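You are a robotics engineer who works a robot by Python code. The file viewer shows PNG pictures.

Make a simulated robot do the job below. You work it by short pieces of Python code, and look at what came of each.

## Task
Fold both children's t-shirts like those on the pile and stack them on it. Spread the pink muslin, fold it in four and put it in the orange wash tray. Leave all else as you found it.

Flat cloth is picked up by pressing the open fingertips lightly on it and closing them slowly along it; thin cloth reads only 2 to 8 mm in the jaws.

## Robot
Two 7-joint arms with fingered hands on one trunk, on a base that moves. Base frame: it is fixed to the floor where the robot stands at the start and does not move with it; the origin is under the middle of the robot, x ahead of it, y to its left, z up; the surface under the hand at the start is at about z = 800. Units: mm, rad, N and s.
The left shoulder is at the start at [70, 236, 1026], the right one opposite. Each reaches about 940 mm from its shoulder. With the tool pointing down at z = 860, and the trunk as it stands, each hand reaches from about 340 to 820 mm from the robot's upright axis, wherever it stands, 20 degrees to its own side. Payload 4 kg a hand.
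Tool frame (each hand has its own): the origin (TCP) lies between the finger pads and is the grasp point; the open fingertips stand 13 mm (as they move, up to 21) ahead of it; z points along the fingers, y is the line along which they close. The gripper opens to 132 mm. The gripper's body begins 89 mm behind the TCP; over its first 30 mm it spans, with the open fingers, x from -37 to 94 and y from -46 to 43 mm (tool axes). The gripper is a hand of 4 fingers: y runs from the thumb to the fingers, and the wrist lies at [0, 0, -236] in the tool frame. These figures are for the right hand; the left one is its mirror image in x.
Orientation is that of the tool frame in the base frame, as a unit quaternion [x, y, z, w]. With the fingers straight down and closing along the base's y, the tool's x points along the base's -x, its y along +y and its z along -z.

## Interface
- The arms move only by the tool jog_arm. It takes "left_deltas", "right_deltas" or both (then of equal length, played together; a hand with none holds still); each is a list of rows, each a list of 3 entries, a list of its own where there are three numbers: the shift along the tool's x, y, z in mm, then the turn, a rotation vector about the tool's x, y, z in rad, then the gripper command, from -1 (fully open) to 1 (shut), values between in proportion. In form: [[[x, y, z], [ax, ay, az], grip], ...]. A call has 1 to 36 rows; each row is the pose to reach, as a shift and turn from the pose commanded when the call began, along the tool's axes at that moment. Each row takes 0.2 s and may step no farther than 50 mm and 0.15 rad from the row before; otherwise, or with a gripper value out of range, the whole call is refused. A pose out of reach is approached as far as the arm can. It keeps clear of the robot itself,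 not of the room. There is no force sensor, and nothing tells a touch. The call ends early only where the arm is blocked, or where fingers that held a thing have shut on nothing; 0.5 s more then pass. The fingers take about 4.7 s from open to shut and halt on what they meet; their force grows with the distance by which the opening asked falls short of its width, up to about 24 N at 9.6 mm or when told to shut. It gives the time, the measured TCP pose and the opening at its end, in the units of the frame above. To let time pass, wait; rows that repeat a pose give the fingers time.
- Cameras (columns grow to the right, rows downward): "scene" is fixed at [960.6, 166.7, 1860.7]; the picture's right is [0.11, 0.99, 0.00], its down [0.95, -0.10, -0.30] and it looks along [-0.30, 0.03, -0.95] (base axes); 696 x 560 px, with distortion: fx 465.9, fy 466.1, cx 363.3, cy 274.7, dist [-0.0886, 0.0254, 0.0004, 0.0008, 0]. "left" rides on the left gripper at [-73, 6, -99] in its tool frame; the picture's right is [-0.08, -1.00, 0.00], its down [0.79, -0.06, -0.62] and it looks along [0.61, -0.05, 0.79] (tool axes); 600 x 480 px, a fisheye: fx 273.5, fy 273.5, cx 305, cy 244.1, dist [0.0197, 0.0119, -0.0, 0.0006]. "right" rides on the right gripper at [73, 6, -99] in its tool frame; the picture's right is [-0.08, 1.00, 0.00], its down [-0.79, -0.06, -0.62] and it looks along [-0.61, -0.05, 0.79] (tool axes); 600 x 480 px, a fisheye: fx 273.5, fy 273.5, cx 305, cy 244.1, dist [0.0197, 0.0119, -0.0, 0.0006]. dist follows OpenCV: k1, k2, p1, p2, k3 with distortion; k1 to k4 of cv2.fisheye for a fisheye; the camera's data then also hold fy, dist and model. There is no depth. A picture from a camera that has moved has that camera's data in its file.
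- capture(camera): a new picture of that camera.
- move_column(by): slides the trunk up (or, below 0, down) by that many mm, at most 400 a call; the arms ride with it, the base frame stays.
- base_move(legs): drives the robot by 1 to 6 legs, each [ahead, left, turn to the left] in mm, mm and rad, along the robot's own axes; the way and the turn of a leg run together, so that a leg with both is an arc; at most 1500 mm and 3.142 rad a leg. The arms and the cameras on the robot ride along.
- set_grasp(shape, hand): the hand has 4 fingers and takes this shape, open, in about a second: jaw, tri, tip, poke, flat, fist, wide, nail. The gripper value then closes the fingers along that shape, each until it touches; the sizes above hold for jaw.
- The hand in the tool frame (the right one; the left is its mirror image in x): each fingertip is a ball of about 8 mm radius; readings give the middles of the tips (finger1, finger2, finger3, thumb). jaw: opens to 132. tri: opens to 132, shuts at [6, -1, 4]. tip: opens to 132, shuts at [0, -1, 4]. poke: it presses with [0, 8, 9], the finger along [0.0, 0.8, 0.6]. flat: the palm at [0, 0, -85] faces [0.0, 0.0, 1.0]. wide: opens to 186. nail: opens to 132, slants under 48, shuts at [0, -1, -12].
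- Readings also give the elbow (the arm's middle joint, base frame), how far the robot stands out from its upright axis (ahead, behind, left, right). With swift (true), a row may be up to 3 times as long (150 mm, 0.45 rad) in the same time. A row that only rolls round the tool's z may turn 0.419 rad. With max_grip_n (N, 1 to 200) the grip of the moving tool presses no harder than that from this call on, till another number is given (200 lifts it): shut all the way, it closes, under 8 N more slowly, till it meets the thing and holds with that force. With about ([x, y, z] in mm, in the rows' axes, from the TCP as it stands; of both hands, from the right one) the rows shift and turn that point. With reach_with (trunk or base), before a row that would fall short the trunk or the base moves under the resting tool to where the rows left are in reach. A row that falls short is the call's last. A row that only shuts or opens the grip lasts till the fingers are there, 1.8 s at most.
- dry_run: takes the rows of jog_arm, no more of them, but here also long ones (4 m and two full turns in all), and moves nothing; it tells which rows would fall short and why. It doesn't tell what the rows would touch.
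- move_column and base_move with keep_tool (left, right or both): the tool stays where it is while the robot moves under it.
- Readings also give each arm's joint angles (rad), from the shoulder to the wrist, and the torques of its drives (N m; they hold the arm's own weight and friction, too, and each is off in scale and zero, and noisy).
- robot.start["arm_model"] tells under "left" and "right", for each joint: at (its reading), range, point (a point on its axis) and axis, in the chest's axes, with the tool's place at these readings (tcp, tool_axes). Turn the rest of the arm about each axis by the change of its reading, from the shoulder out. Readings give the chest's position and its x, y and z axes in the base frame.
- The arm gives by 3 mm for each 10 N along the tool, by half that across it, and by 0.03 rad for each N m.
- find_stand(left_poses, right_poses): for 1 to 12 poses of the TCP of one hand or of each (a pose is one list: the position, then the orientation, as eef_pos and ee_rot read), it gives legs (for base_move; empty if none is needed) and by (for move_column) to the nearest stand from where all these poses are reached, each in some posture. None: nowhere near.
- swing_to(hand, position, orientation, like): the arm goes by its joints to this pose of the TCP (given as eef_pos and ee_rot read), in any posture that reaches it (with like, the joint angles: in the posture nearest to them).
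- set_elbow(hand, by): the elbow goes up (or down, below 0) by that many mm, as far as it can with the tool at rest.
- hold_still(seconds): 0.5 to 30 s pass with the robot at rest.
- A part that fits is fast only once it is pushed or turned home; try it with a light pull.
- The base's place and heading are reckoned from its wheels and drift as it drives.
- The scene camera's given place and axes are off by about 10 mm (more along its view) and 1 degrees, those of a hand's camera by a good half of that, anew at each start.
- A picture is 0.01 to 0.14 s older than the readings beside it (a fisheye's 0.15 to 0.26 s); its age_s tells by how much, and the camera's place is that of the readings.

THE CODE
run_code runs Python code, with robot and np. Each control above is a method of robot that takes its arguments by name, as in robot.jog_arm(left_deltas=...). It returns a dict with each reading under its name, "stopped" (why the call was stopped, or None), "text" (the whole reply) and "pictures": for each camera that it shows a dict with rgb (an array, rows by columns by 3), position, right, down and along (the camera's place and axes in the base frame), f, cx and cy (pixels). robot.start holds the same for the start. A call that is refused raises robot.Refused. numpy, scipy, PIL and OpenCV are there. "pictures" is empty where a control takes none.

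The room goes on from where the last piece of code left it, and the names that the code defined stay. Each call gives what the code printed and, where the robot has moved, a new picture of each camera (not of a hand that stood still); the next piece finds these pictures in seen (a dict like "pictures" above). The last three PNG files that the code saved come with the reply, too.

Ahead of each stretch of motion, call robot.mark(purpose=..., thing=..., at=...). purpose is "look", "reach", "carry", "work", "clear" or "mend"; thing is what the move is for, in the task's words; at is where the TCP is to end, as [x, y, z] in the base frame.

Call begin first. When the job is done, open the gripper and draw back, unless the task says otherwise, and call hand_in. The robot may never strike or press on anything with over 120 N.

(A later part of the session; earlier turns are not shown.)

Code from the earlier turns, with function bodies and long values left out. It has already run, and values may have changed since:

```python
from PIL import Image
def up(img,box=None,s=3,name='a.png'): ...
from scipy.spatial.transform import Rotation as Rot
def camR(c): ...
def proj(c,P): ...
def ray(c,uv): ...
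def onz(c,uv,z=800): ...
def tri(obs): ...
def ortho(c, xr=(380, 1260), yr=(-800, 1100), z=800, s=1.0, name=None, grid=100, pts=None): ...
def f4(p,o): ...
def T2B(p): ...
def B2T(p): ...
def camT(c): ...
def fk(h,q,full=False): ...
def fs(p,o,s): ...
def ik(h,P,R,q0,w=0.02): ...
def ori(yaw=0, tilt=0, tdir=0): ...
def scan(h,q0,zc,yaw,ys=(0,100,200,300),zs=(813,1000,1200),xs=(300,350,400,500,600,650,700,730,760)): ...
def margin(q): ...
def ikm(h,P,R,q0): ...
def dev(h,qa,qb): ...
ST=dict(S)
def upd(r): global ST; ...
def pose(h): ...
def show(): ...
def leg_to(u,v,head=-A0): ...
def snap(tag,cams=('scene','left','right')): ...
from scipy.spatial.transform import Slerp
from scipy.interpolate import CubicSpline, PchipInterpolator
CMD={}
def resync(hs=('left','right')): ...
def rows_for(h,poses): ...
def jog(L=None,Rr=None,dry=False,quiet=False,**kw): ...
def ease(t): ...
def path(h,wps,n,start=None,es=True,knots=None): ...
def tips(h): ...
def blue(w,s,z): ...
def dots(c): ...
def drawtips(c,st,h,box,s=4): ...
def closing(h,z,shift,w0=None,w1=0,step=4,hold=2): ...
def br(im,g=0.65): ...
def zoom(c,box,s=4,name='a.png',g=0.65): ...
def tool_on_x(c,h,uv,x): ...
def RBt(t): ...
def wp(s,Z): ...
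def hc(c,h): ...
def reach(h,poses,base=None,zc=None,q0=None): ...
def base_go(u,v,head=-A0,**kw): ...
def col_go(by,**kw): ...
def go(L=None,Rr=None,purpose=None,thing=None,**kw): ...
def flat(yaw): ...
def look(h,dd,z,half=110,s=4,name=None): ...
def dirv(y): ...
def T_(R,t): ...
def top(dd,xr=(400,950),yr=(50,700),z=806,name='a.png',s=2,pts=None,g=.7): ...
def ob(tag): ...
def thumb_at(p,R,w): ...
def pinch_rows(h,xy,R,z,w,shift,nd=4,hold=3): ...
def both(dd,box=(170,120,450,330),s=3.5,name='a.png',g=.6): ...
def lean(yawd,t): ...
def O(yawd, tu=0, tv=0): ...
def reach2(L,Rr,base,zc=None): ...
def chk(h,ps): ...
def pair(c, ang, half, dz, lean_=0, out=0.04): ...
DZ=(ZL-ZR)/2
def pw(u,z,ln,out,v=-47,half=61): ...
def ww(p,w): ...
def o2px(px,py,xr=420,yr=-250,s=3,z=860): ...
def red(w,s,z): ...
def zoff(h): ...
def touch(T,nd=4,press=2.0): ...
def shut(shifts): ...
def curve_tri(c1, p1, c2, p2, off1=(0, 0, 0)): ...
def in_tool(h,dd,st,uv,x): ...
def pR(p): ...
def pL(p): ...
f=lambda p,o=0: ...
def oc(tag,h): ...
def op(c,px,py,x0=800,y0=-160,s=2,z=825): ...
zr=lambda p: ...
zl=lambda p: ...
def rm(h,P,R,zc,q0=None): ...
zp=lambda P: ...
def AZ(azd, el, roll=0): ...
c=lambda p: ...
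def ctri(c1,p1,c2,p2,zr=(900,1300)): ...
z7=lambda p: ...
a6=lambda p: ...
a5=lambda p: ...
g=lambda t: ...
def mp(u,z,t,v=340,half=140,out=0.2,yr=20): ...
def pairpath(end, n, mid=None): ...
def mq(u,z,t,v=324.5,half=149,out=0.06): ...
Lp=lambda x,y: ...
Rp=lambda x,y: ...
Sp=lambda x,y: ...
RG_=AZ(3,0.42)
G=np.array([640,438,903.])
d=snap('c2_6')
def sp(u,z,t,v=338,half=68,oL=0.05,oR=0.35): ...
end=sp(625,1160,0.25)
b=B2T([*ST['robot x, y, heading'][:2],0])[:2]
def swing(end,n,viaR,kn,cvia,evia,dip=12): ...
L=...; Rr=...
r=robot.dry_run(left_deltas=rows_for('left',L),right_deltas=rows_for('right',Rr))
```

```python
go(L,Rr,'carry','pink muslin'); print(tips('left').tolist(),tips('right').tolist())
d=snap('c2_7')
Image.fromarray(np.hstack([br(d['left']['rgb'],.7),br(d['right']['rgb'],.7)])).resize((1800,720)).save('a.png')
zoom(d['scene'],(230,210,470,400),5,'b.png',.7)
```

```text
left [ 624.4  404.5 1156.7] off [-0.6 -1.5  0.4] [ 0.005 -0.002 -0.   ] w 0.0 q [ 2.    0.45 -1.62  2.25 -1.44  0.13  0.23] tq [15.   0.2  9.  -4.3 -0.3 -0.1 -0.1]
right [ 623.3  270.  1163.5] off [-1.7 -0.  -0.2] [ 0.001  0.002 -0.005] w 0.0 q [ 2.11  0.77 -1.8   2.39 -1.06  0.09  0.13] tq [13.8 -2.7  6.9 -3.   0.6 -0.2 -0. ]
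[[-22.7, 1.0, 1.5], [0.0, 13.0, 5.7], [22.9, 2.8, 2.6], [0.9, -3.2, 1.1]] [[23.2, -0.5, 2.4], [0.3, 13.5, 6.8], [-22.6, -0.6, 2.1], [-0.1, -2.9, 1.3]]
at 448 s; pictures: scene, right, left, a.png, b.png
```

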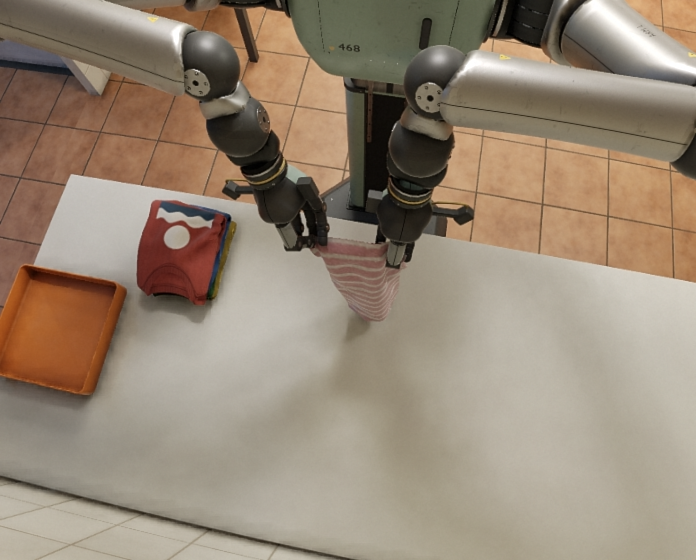

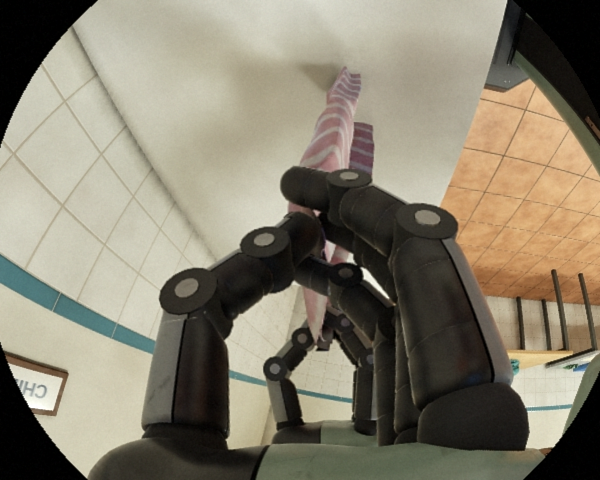

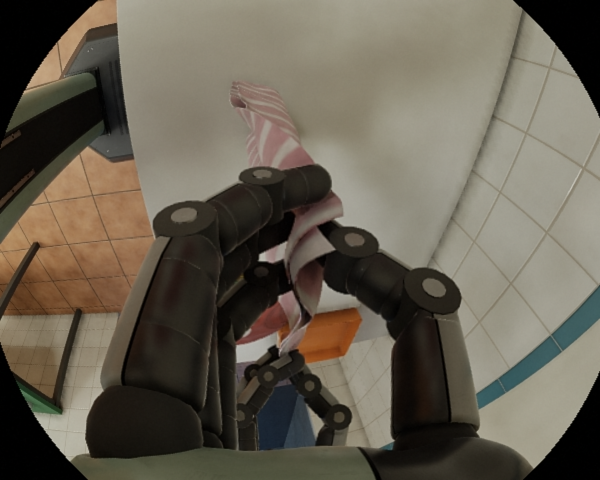

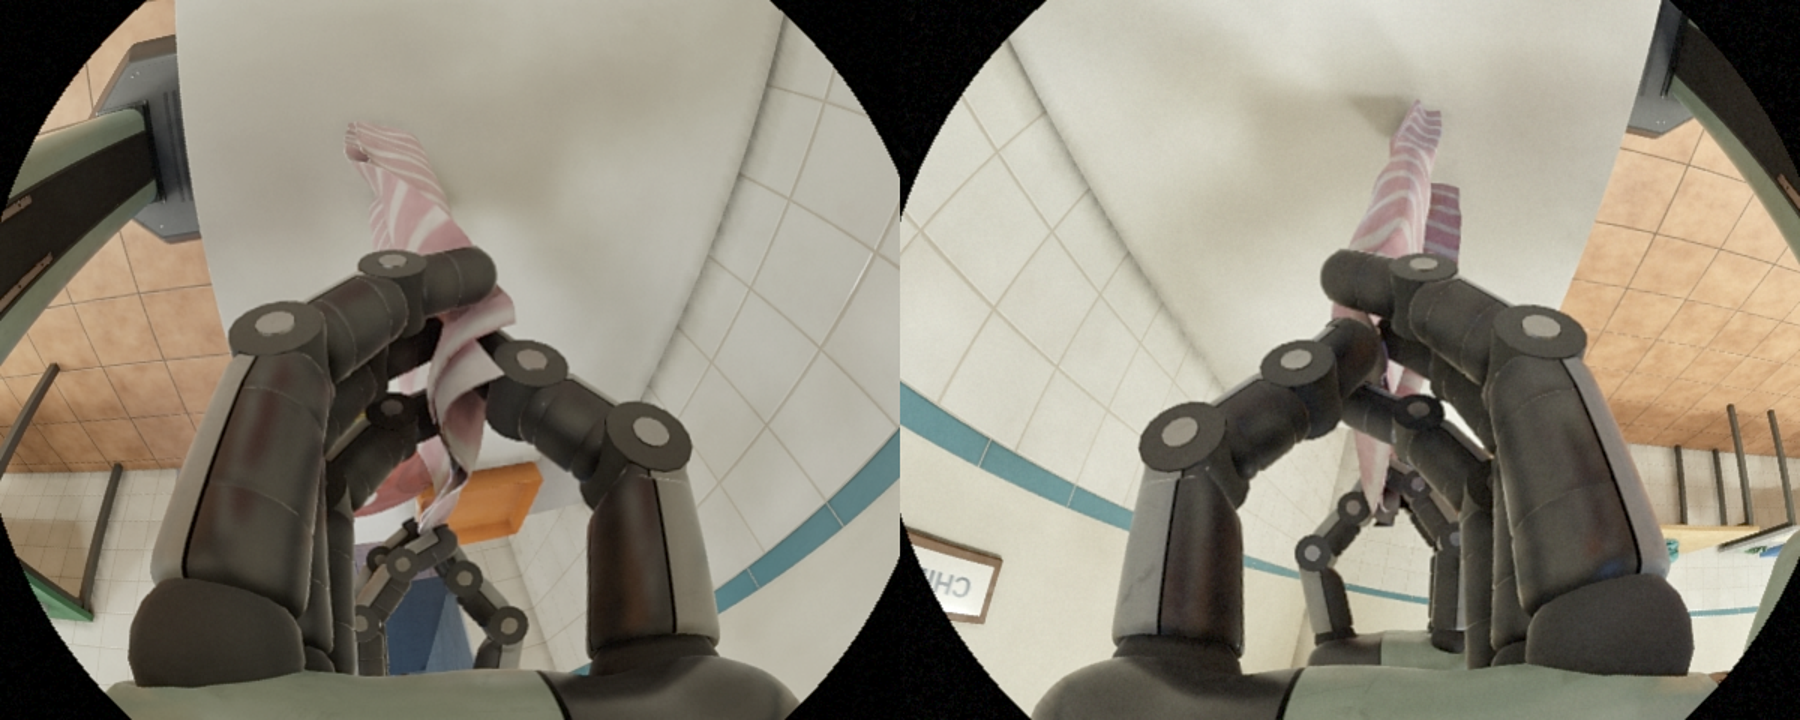

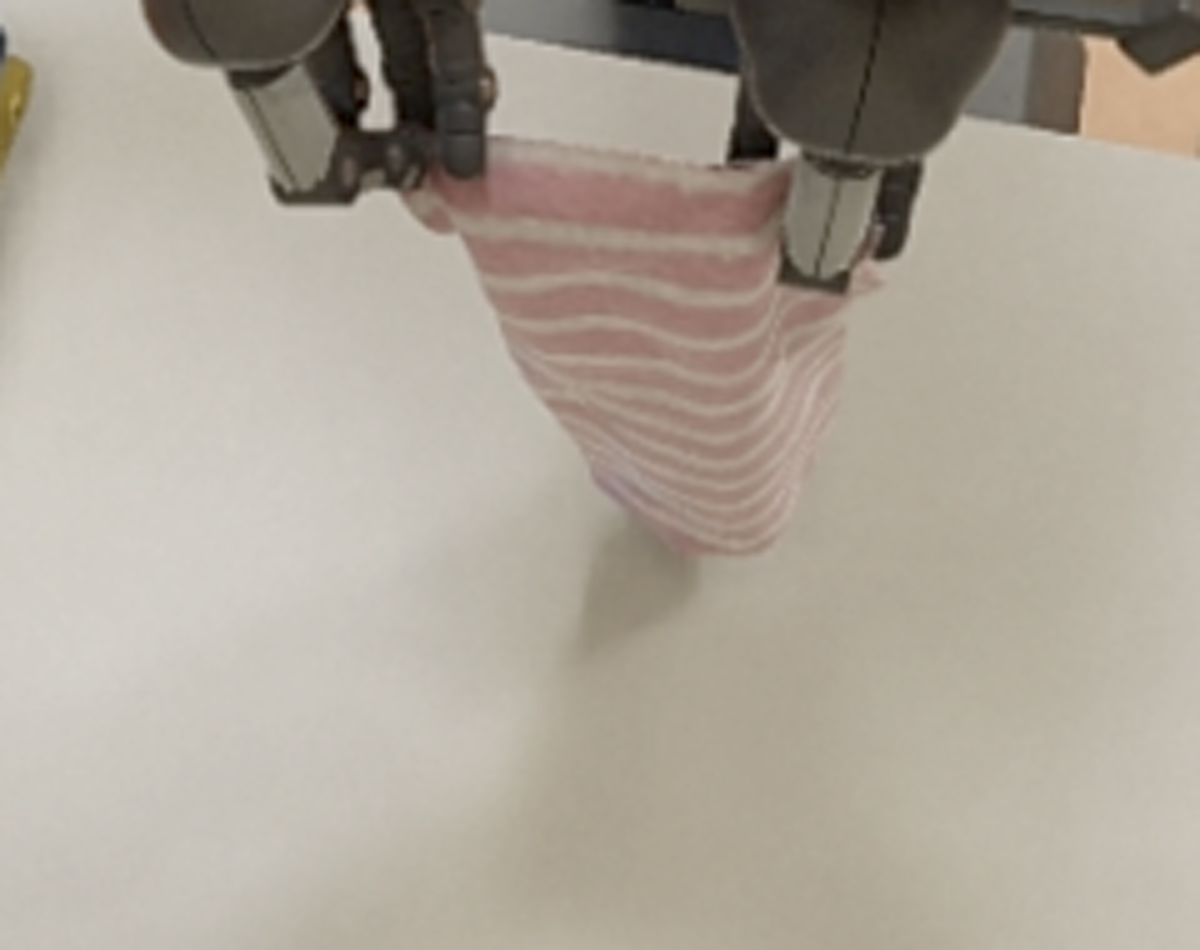

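```python
zoom(d['left'],(200,60,360,190),7,'a.png',.6)
zoom(d['right'],(270,50,410,190),7,'b.png',.6)
cl=hc(d['left'],'left'); cr=hc(d['right'],'right')
A=ortho({**cl,'rgb':br(d['left']['rgb'])},xr=(520,760),yr=(200,480),z=825,s=3,name='t1.png',grid=20)
B=ortho({**cr,'rgb':br(d['right']['rgb'])},xr=(520,760),yr=(200,480),z=832,s=3,name='t2.png',grid=20)
Image.fromarray(np.hstack([np.array(Image.open('t1.png')),np.array(Image.open('t2.png'))])).save('c.png')
zoom(d['left'],(200,60,360,190),7,'a.png',.6)
zoom(d['right'],(270,50,410,190),7,'b.png',.6)
```

```text
at 448 s; pictures: c.png, a.png, b.png
```

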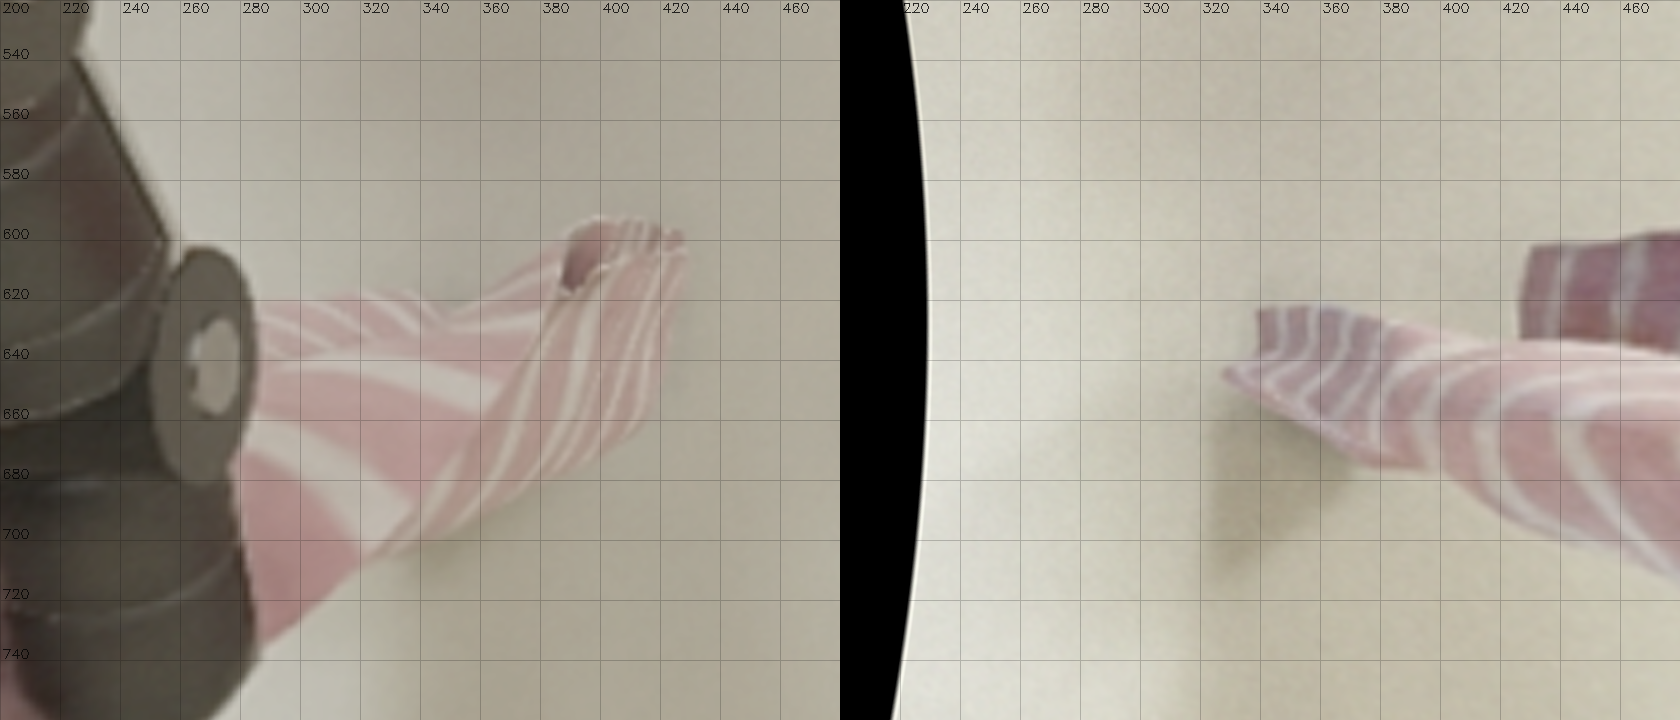

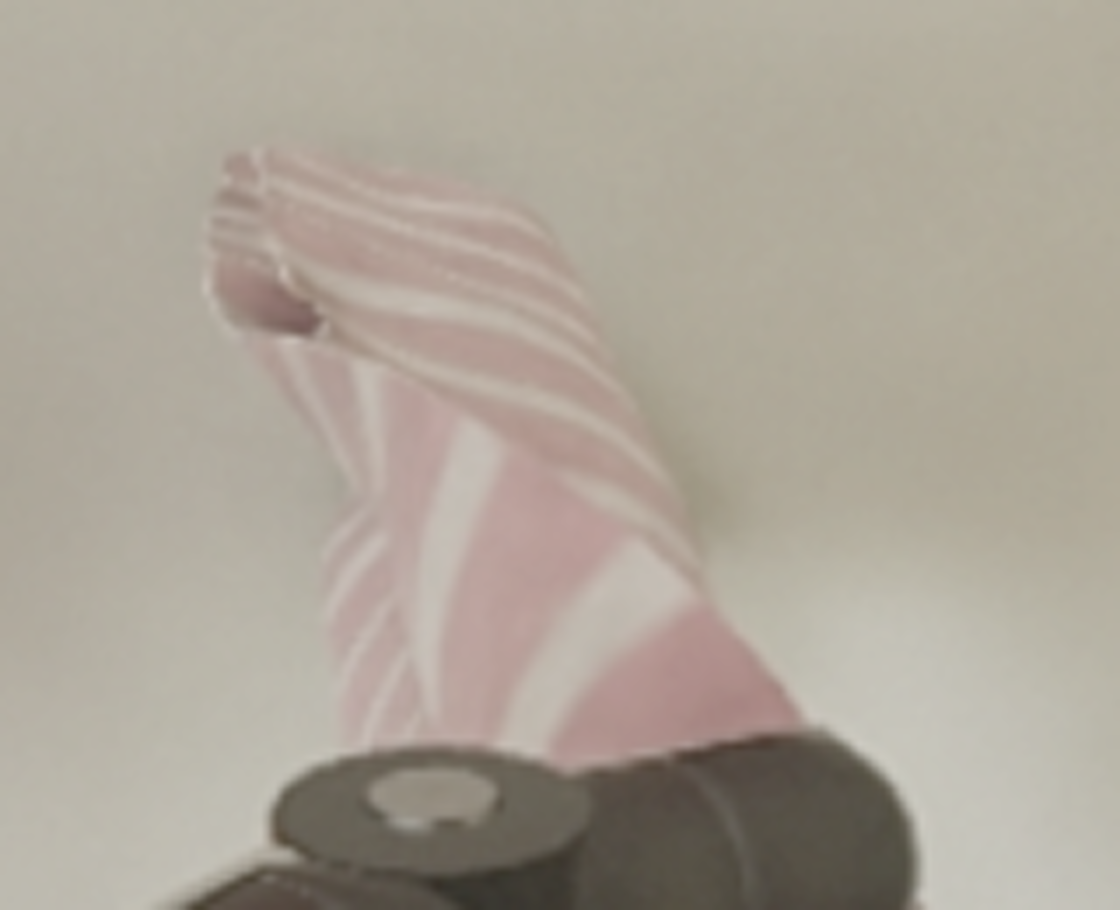

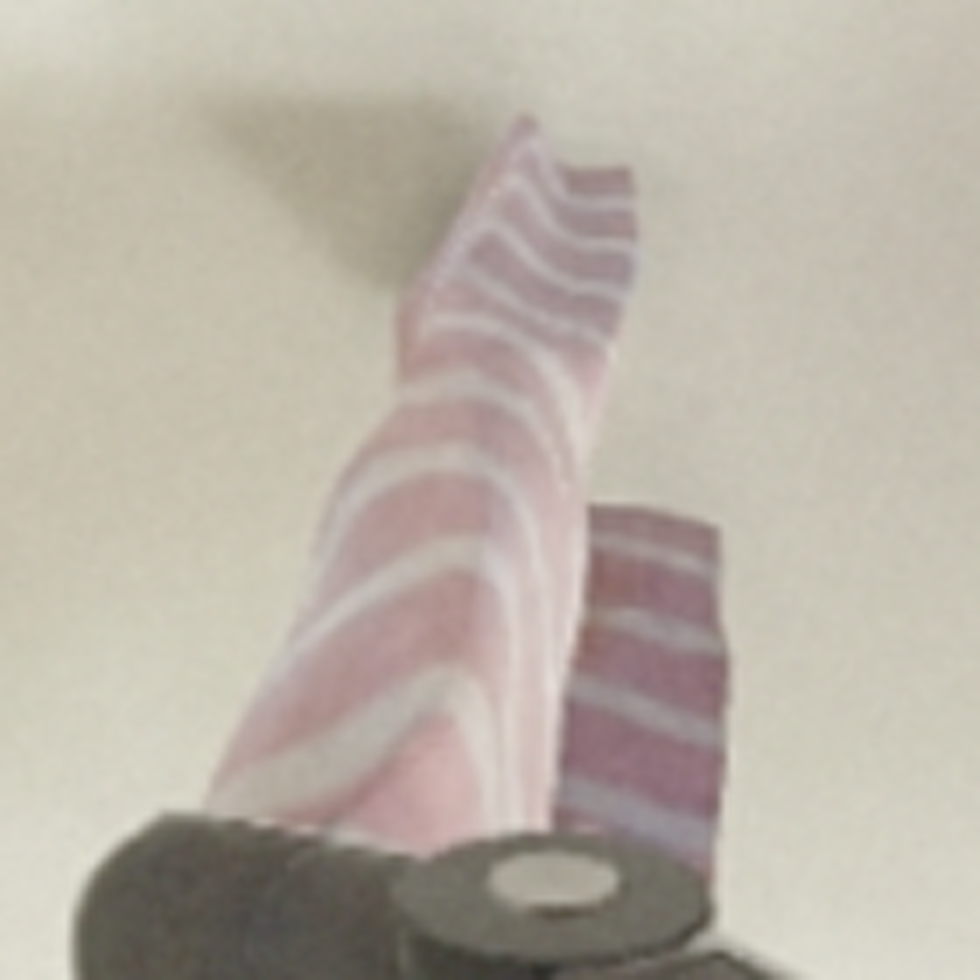

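```python
def sp2(wps,n,**kw):
    W=[sp(*w,**kw) for w in wps]; return path('left',[w[0] for w in W],n),path('right',[w[1] for w in W],n)
L,Rr=sp2([(648,1134,.22),(700,1105,.2),(770,1045,.22),(838,972,.3)],16,half=69,oR=0.4)
reach2(L[3::4],Rr[3::4],b)
go(L,Rr,'work','pink muslin')
d=snap('c2_8')
Image.fromarray(np.hstack([br(d['left']['rgb'],.7),br(d['right']['rgb'],.7)])).resize((1800,720)).save('a.png')
zoom(d['scene'],(230,240,470,430),5,'b.png',.7)
```

```text
left e0.0 m0.37 j7 0.1 right e0.0 m0.30 j7 -0.1 gap 164.0
 left e0.0 m0.38 j7 -0.1 right e0.0 m0.47 j7 -0.3 gap 164.0
 left e0.0 m0.38 j7 -0.3 right e0.0 m0.51 j7 -0.6 gap 164.0
 left e0.0 m0.39 j7 -0.5 right e0.0 m0.55 j7 -0.7 gap 164.0
left [837.7 406.1 968.2] off [-0.3 -0.9 -0.1] [0.006 0.002 0.   ] w 0.0 q [ 1.73  0.24 -2.1   1.45 -0.95 -0.06 -0.35] tq [21.7  0.5  9.  -3.2  0.  -0.3 -0.1]
right [837.7 268.4 976.1] off [-0.3 -0.6  0.5] [ 0.005  0.001 -0.003] w 0.0 q [ 1.65  0.56 -2.01  1.58 -0.67  0.   -0.53] tq [20.8 -0.   8.6 -0.6  0.9 -0.1 -0.1]
at 453 s; pictures: scene, right, left, a.png, b.png
```

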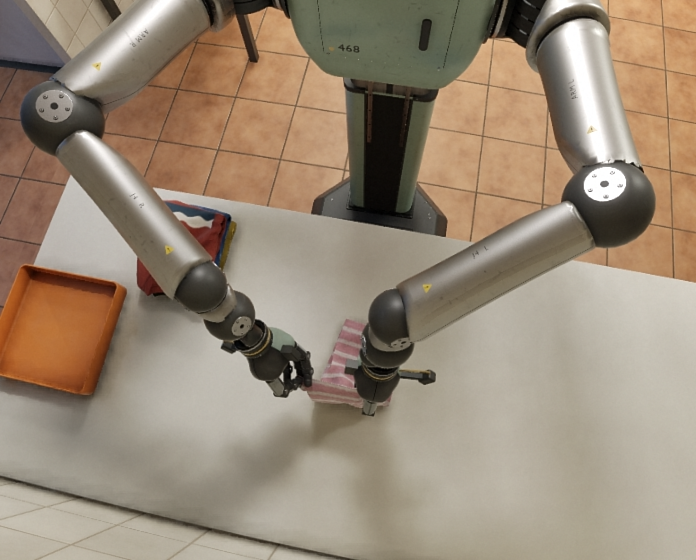

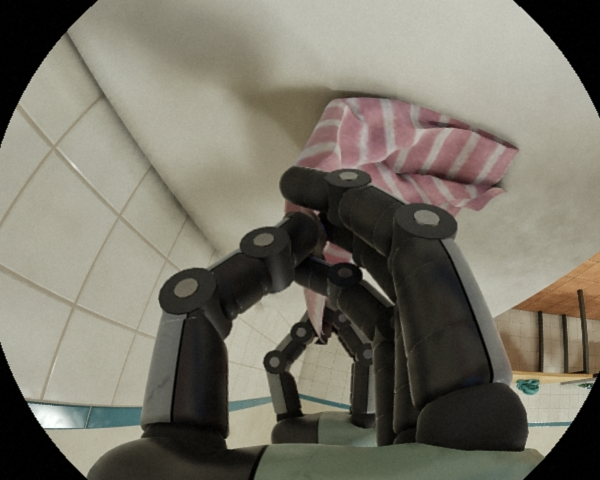

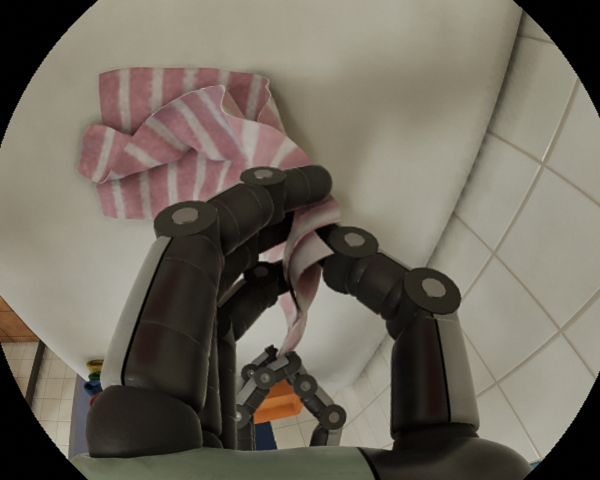

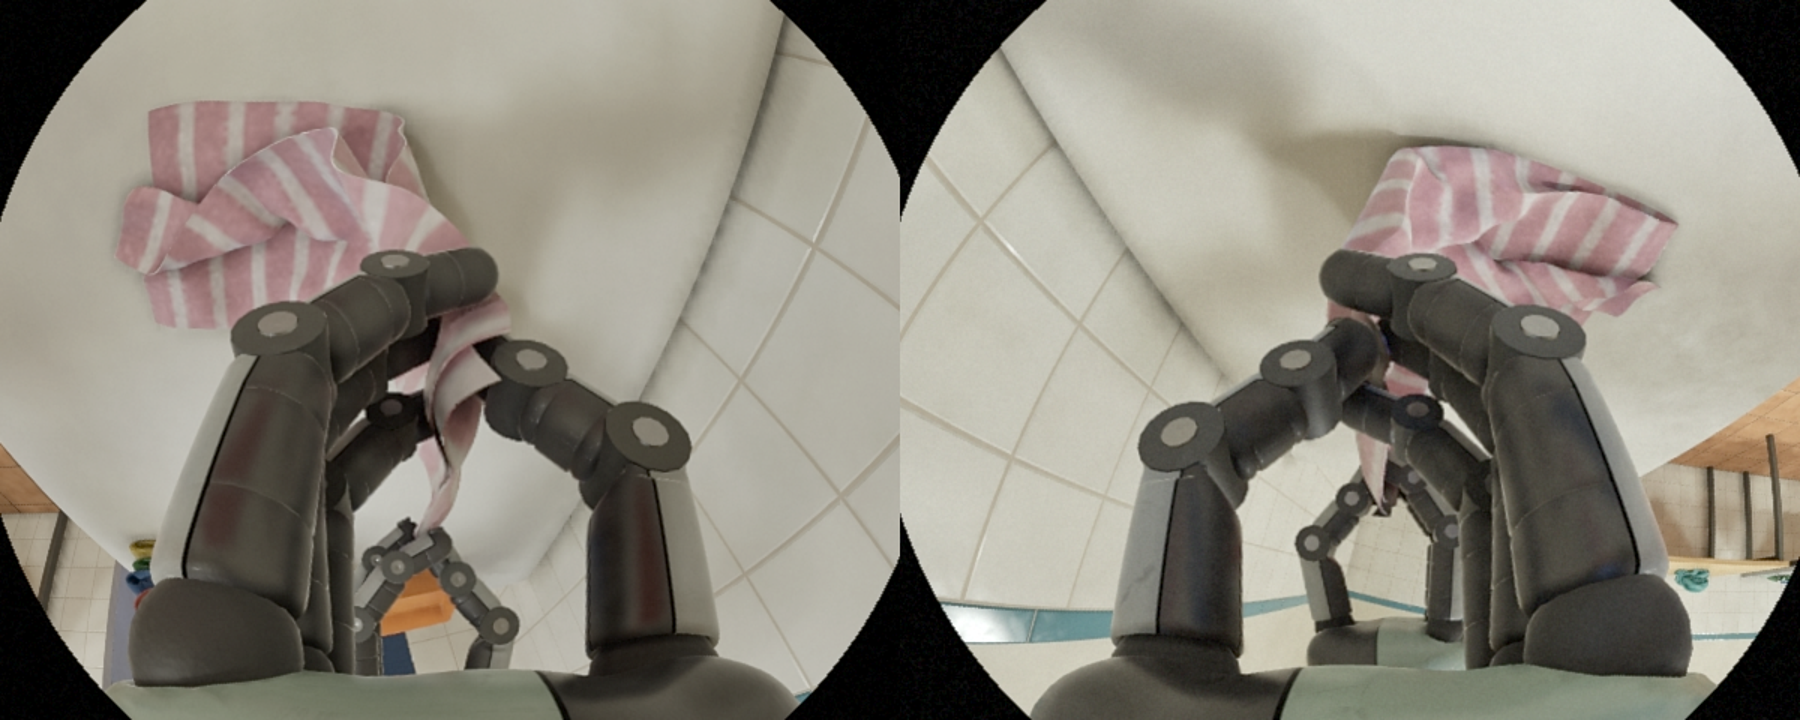

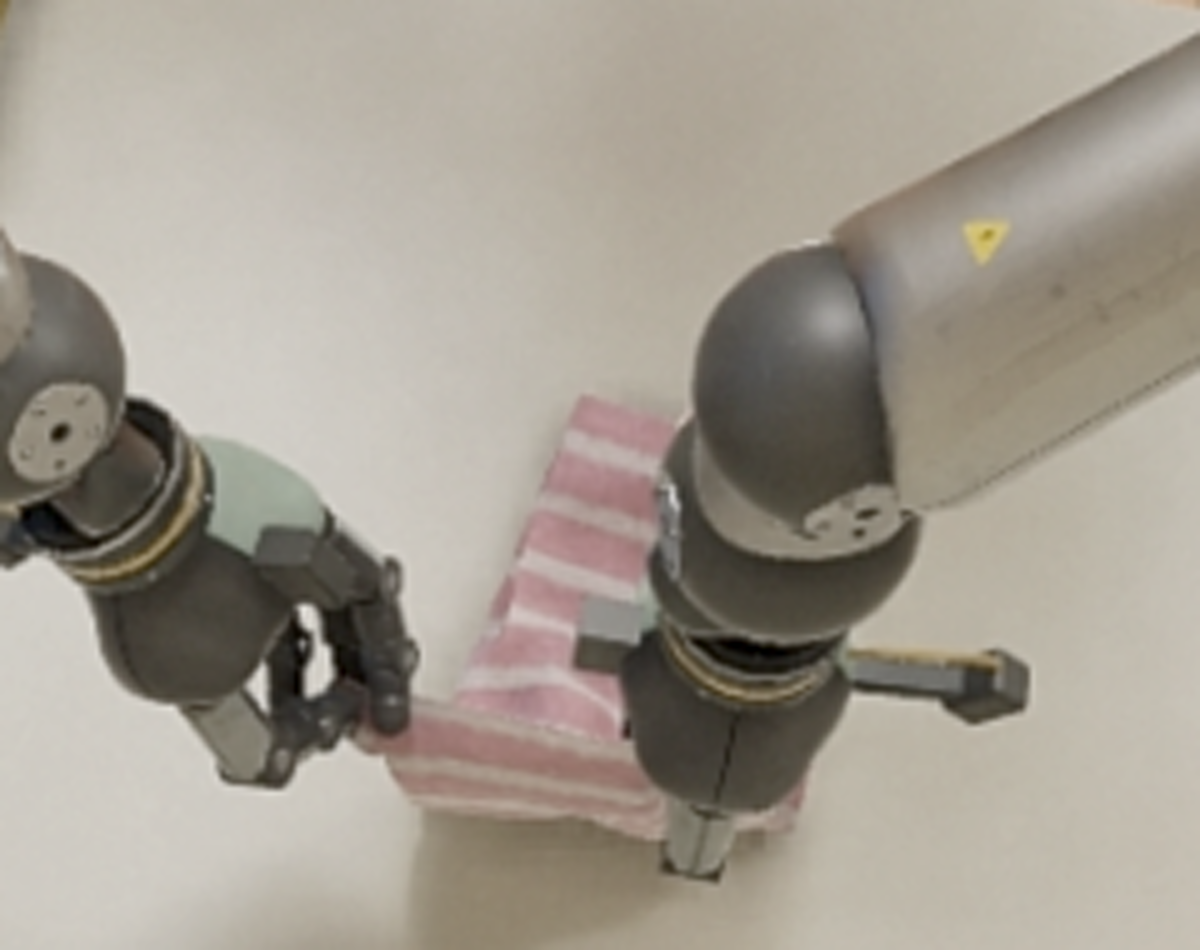

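```python
cl=hc(d['left'],'left'); cr=hc(d['right'],'right')
ortho({**cl,'rgb':br(d['left']['rgb'])},xr=(600,900),yr=(220,520),z=803,s=3,name='t1.png',grid=20)
ortho({**cr,'rgb':br(d['right']['rgb'])},xr=(600,900),yr=(220,520),z=810,s=3,name='t2.png',grid=20)
Image.fromarray(np.hstack([np.array(Image.open('t1.png')),np.array(Image.open('t2.png'))])).save('c.png')
zoom(d['left'],(60,50,340,240),5,'a.png',.6)
zoom(d['right'],(270,70,540,240),5,'b.png',.6)
```

```text
at 453 s; pictures: c.png, a.png, b.png
```

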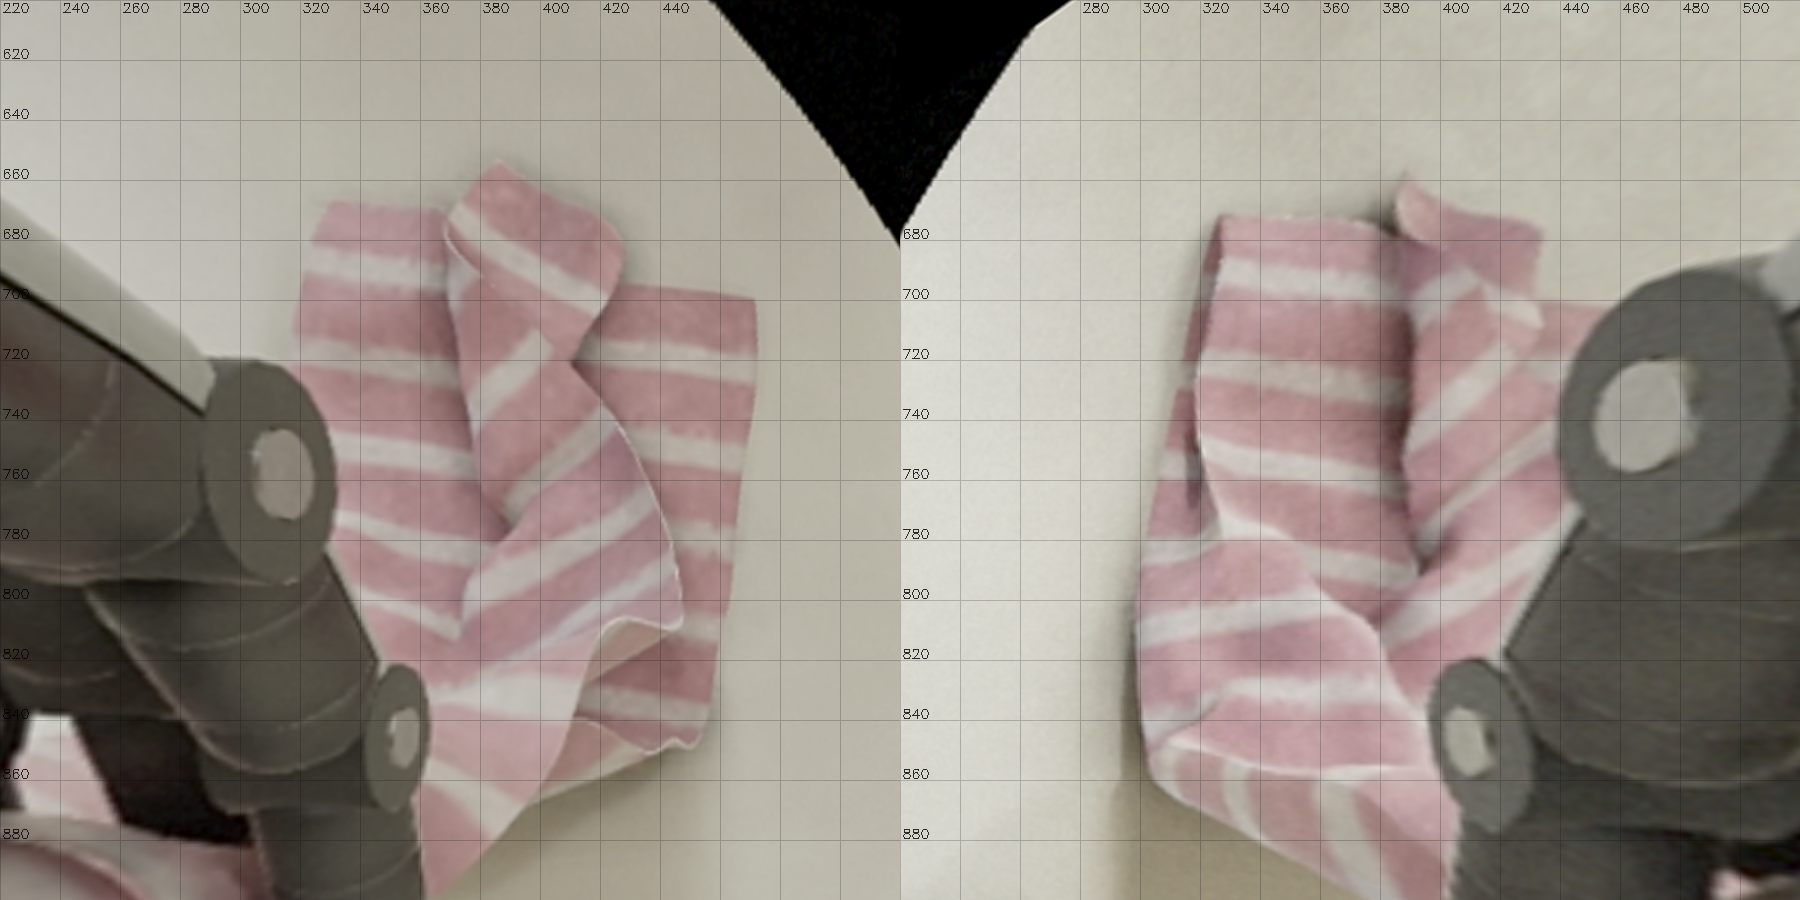

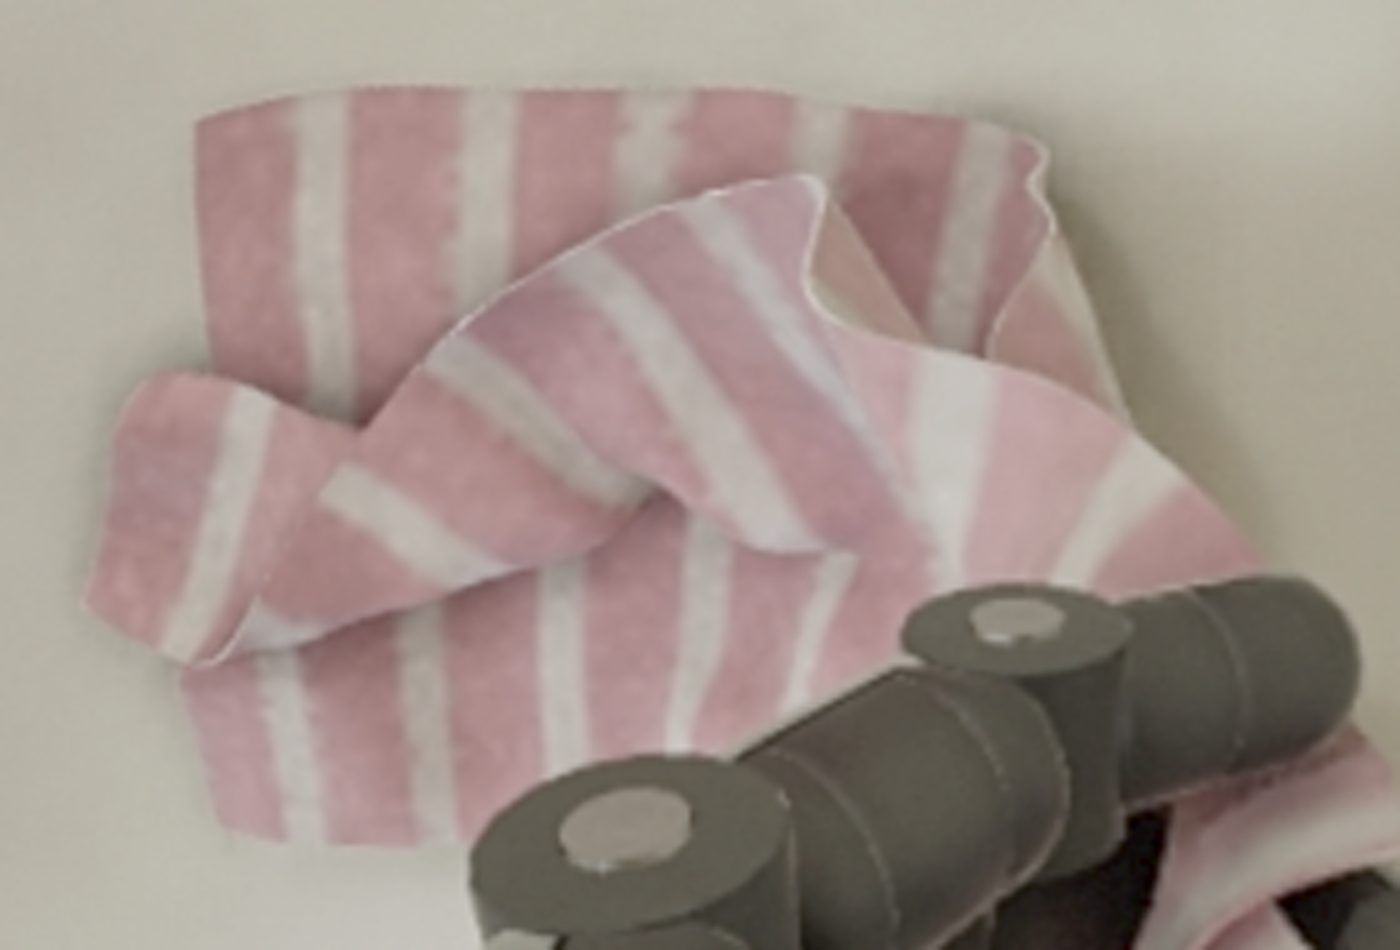

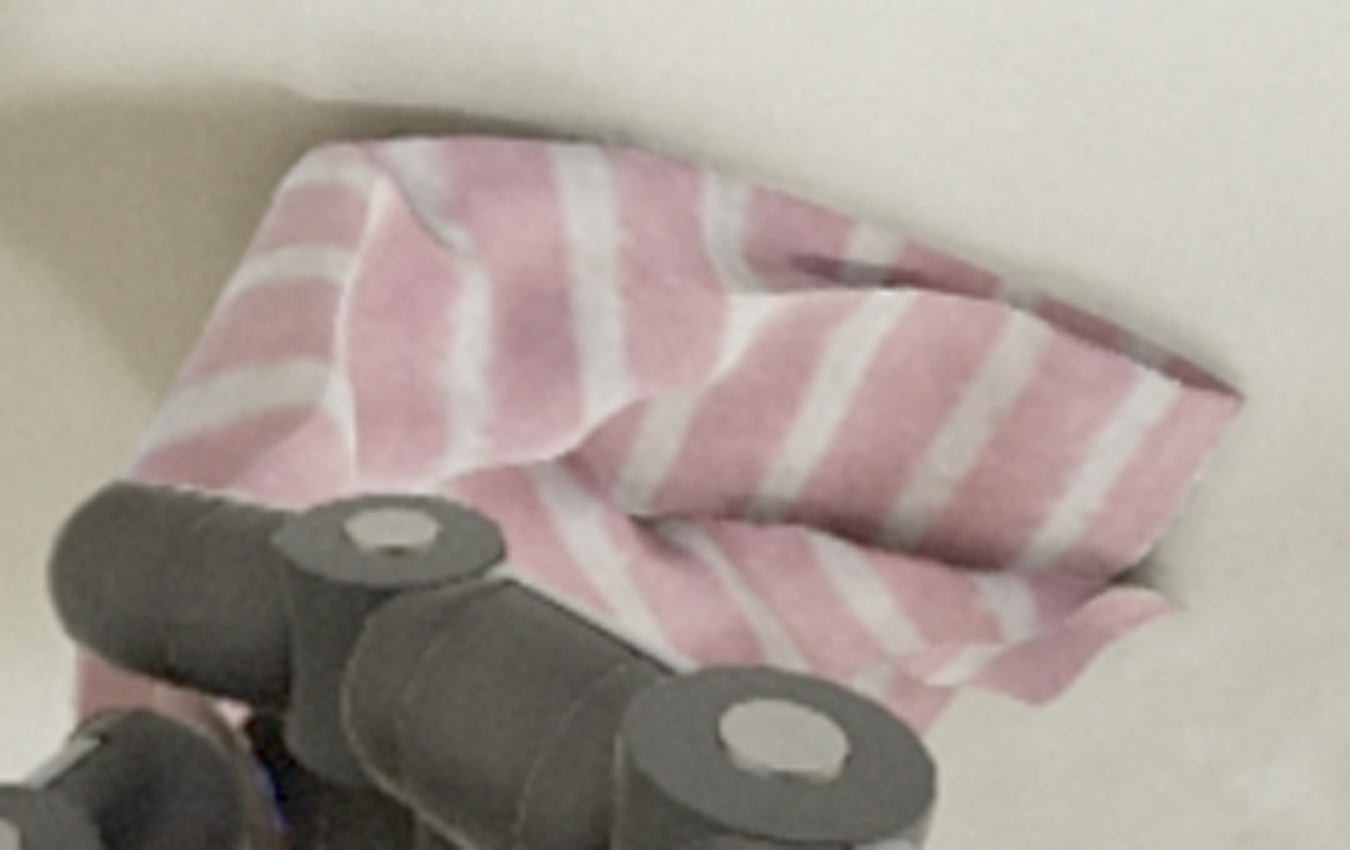

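```python
def sp(u,z,t,v=338,half=68,oL=0.05,oR=0.35,dl=0,du=0): return [(np.array([u+du/2,v+half,z+DZ-dl/2]),O(180,-t,oL),0),(np.array([u-du/2,v-half,z-DZ+dl/2]),O(180,-t,-oR),0)]
W=[sp(760,1075,.22,half=69,oR=.38,dl=12),sp(660,1172,.15,half=69,dl=20)]
L,Rr=path('left',[w[0] for w in W],12),path('right',[w[1] for w in W],12)
reach2(L[3::4],Rr[3::4],b)
go(L,Rr,'mend','pink muslin')
d=snap('c2_9')
Image.fromarray(np.hstack([br(d['left']['rgb'],.7),br(d['right']['rgb'],.7)])).resize((1800,720)).save('a.png')
zoom(d['scene'],(230,210,470,400),5,'b.png',.7)
```

```text
left e0.0 m0.38 j7 -0.3 right e0.0 m0.50 j7 -0.5 gap 164.0
 left e0.0 m0.37 j7 -0.1 right e0.0 m0.44 j7 -0.2 gap 163.0
 left e0.0 m0.37 j7 0.1 right e0.0 m0.37 j7 -0.0 gap 163.0
left [ 659.3  406.  1158.7] off [-0.7 -1.   0.4] [ 0.    -0.     0.001] w 0.0 q [ 2.15  0.43 -1.86  2.07 -1.24  0.28  0.07] tq [15.5 -0.4  8.7 -5.   0.   0.  -0.1]
right [ 659.4  269.  1186.4] off [-0.6 -0.   0.8] [ 0.    -0.003 -0.004] w 0.0 q [ 2.11  0.74 -1.78  2.18 -1.09  0.28 -0.01] tq [15.2 -2.6  8.  -2.8  0.7 -0.1  0. ]
at 456 s; pictures: scene, right, left, a.png, b.png
```

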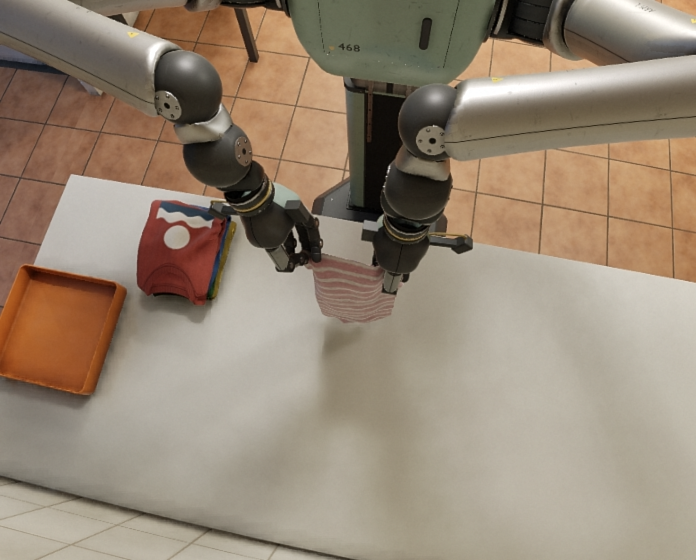

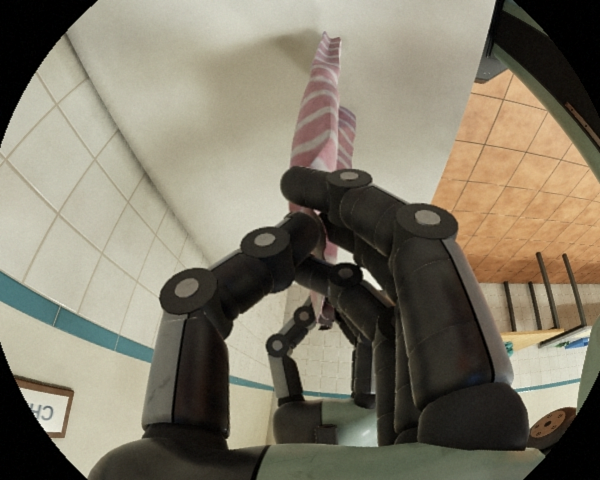

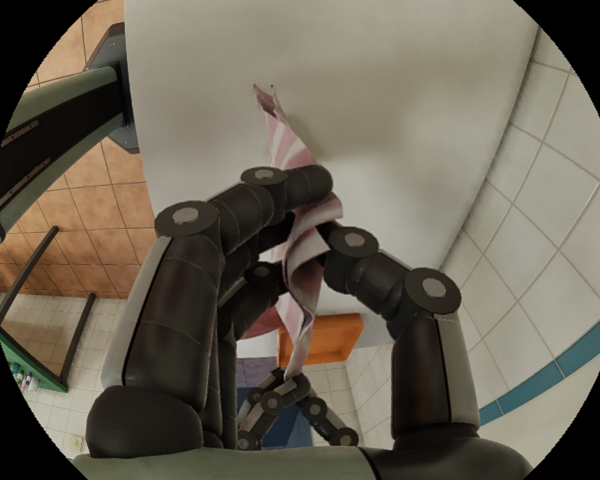

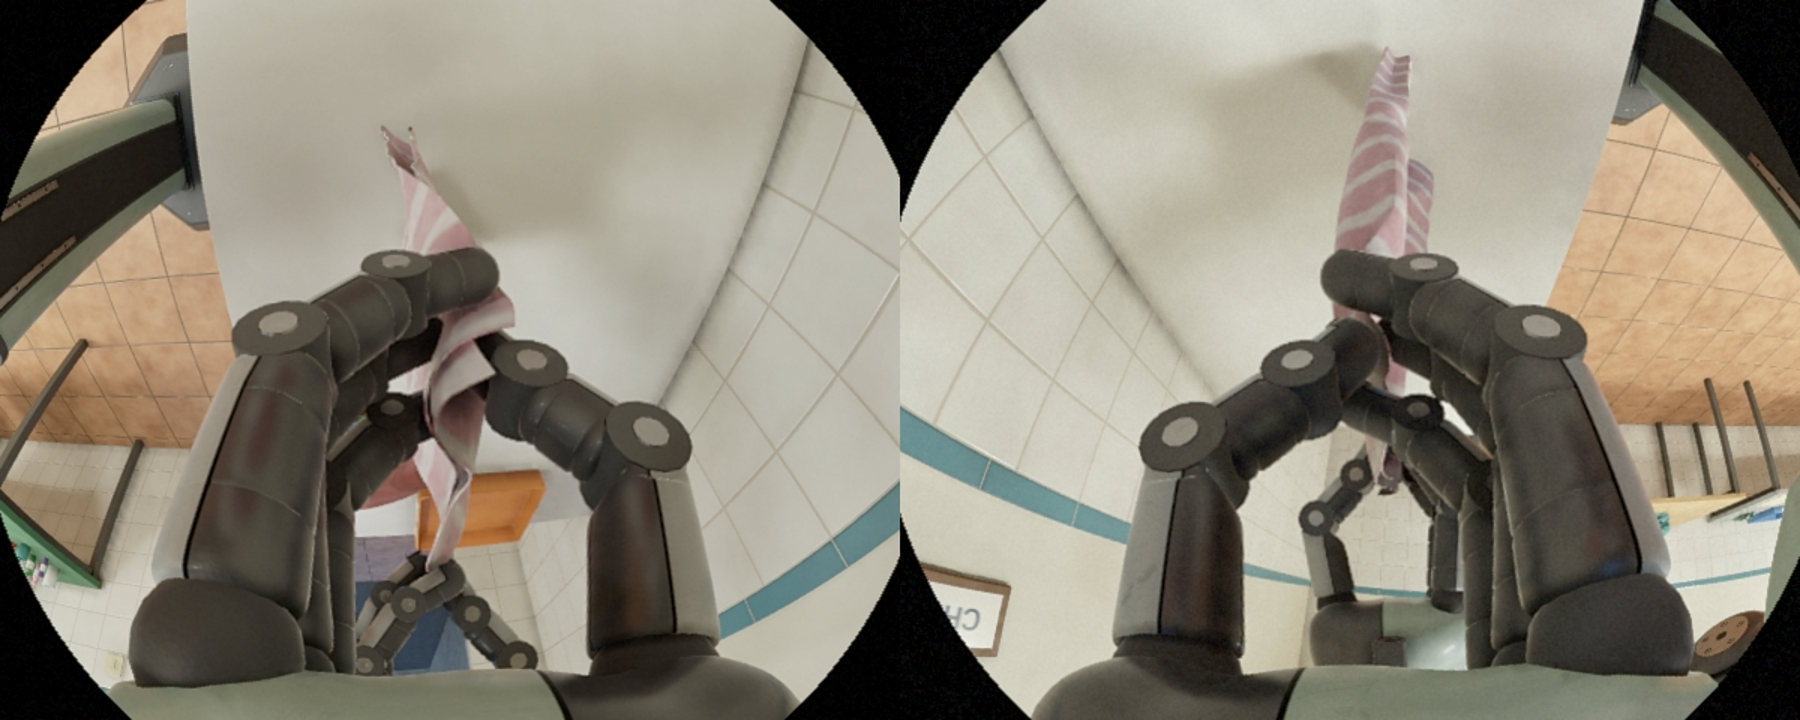

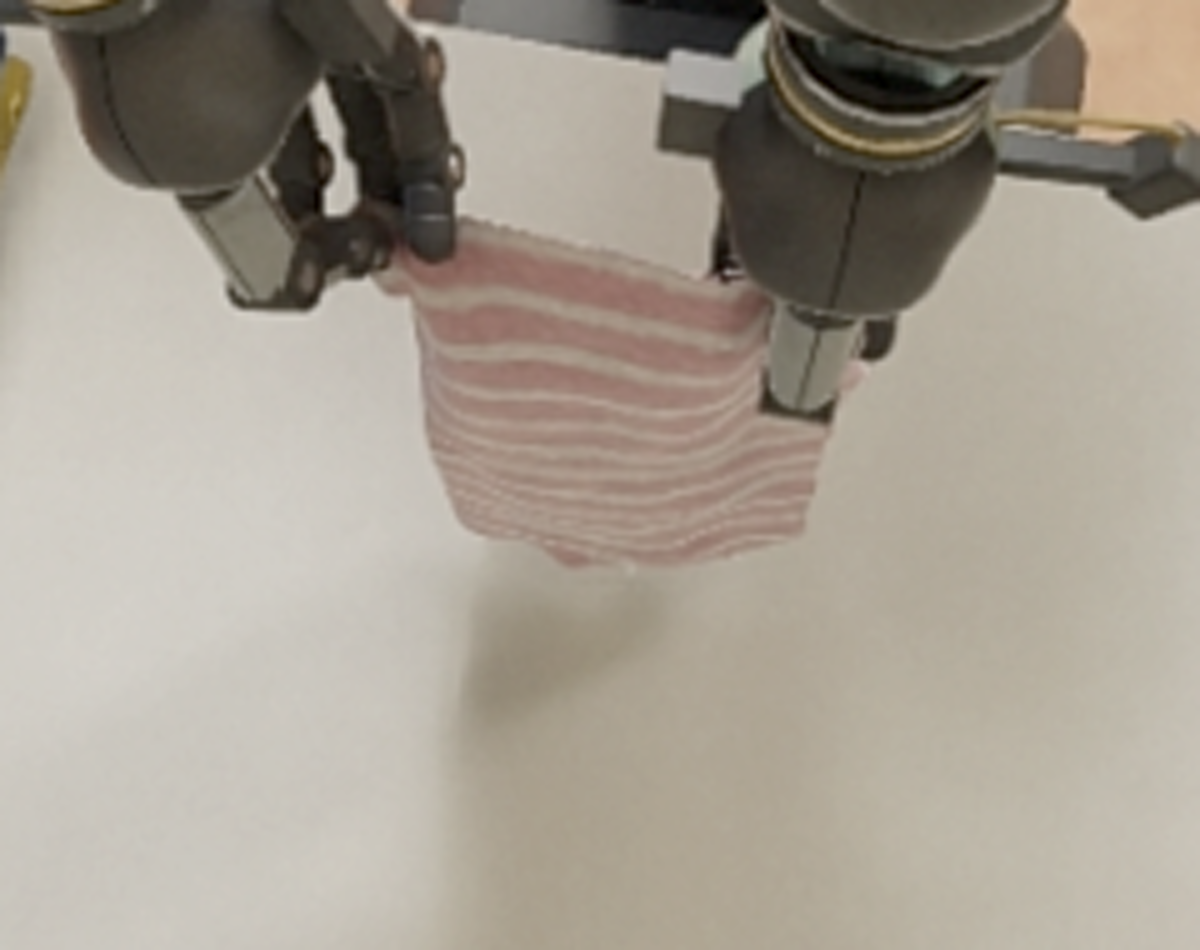

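```python
cl=hc(d['left'],'left'); cr=hc(d['right'],'right')
ortho({**cl,'rgb':br(d['left']['rgb'])},xr=(560,800),yr=(200,480),z=838,s=3,name='t1.png',grid=20)
ortho({**cr,'rgb':br(d['right']['rgb'])},xr=(560,800),yr=(200,480),z=845,s=3,name='t2.png',grid=20)
Image.fromarray(np.hstack([np.array(Image.open('t1.png')),np.array(Image.open('t2.png'))])).save('c.png')
zoom(d['left'],(220,60,360,190),7,'a.png',.6)
zoom(d['right'],(270,20,410,190),6,'b.png',.6)
```

```text
at 456 s; pictures: c.png, a.png, b.png
```

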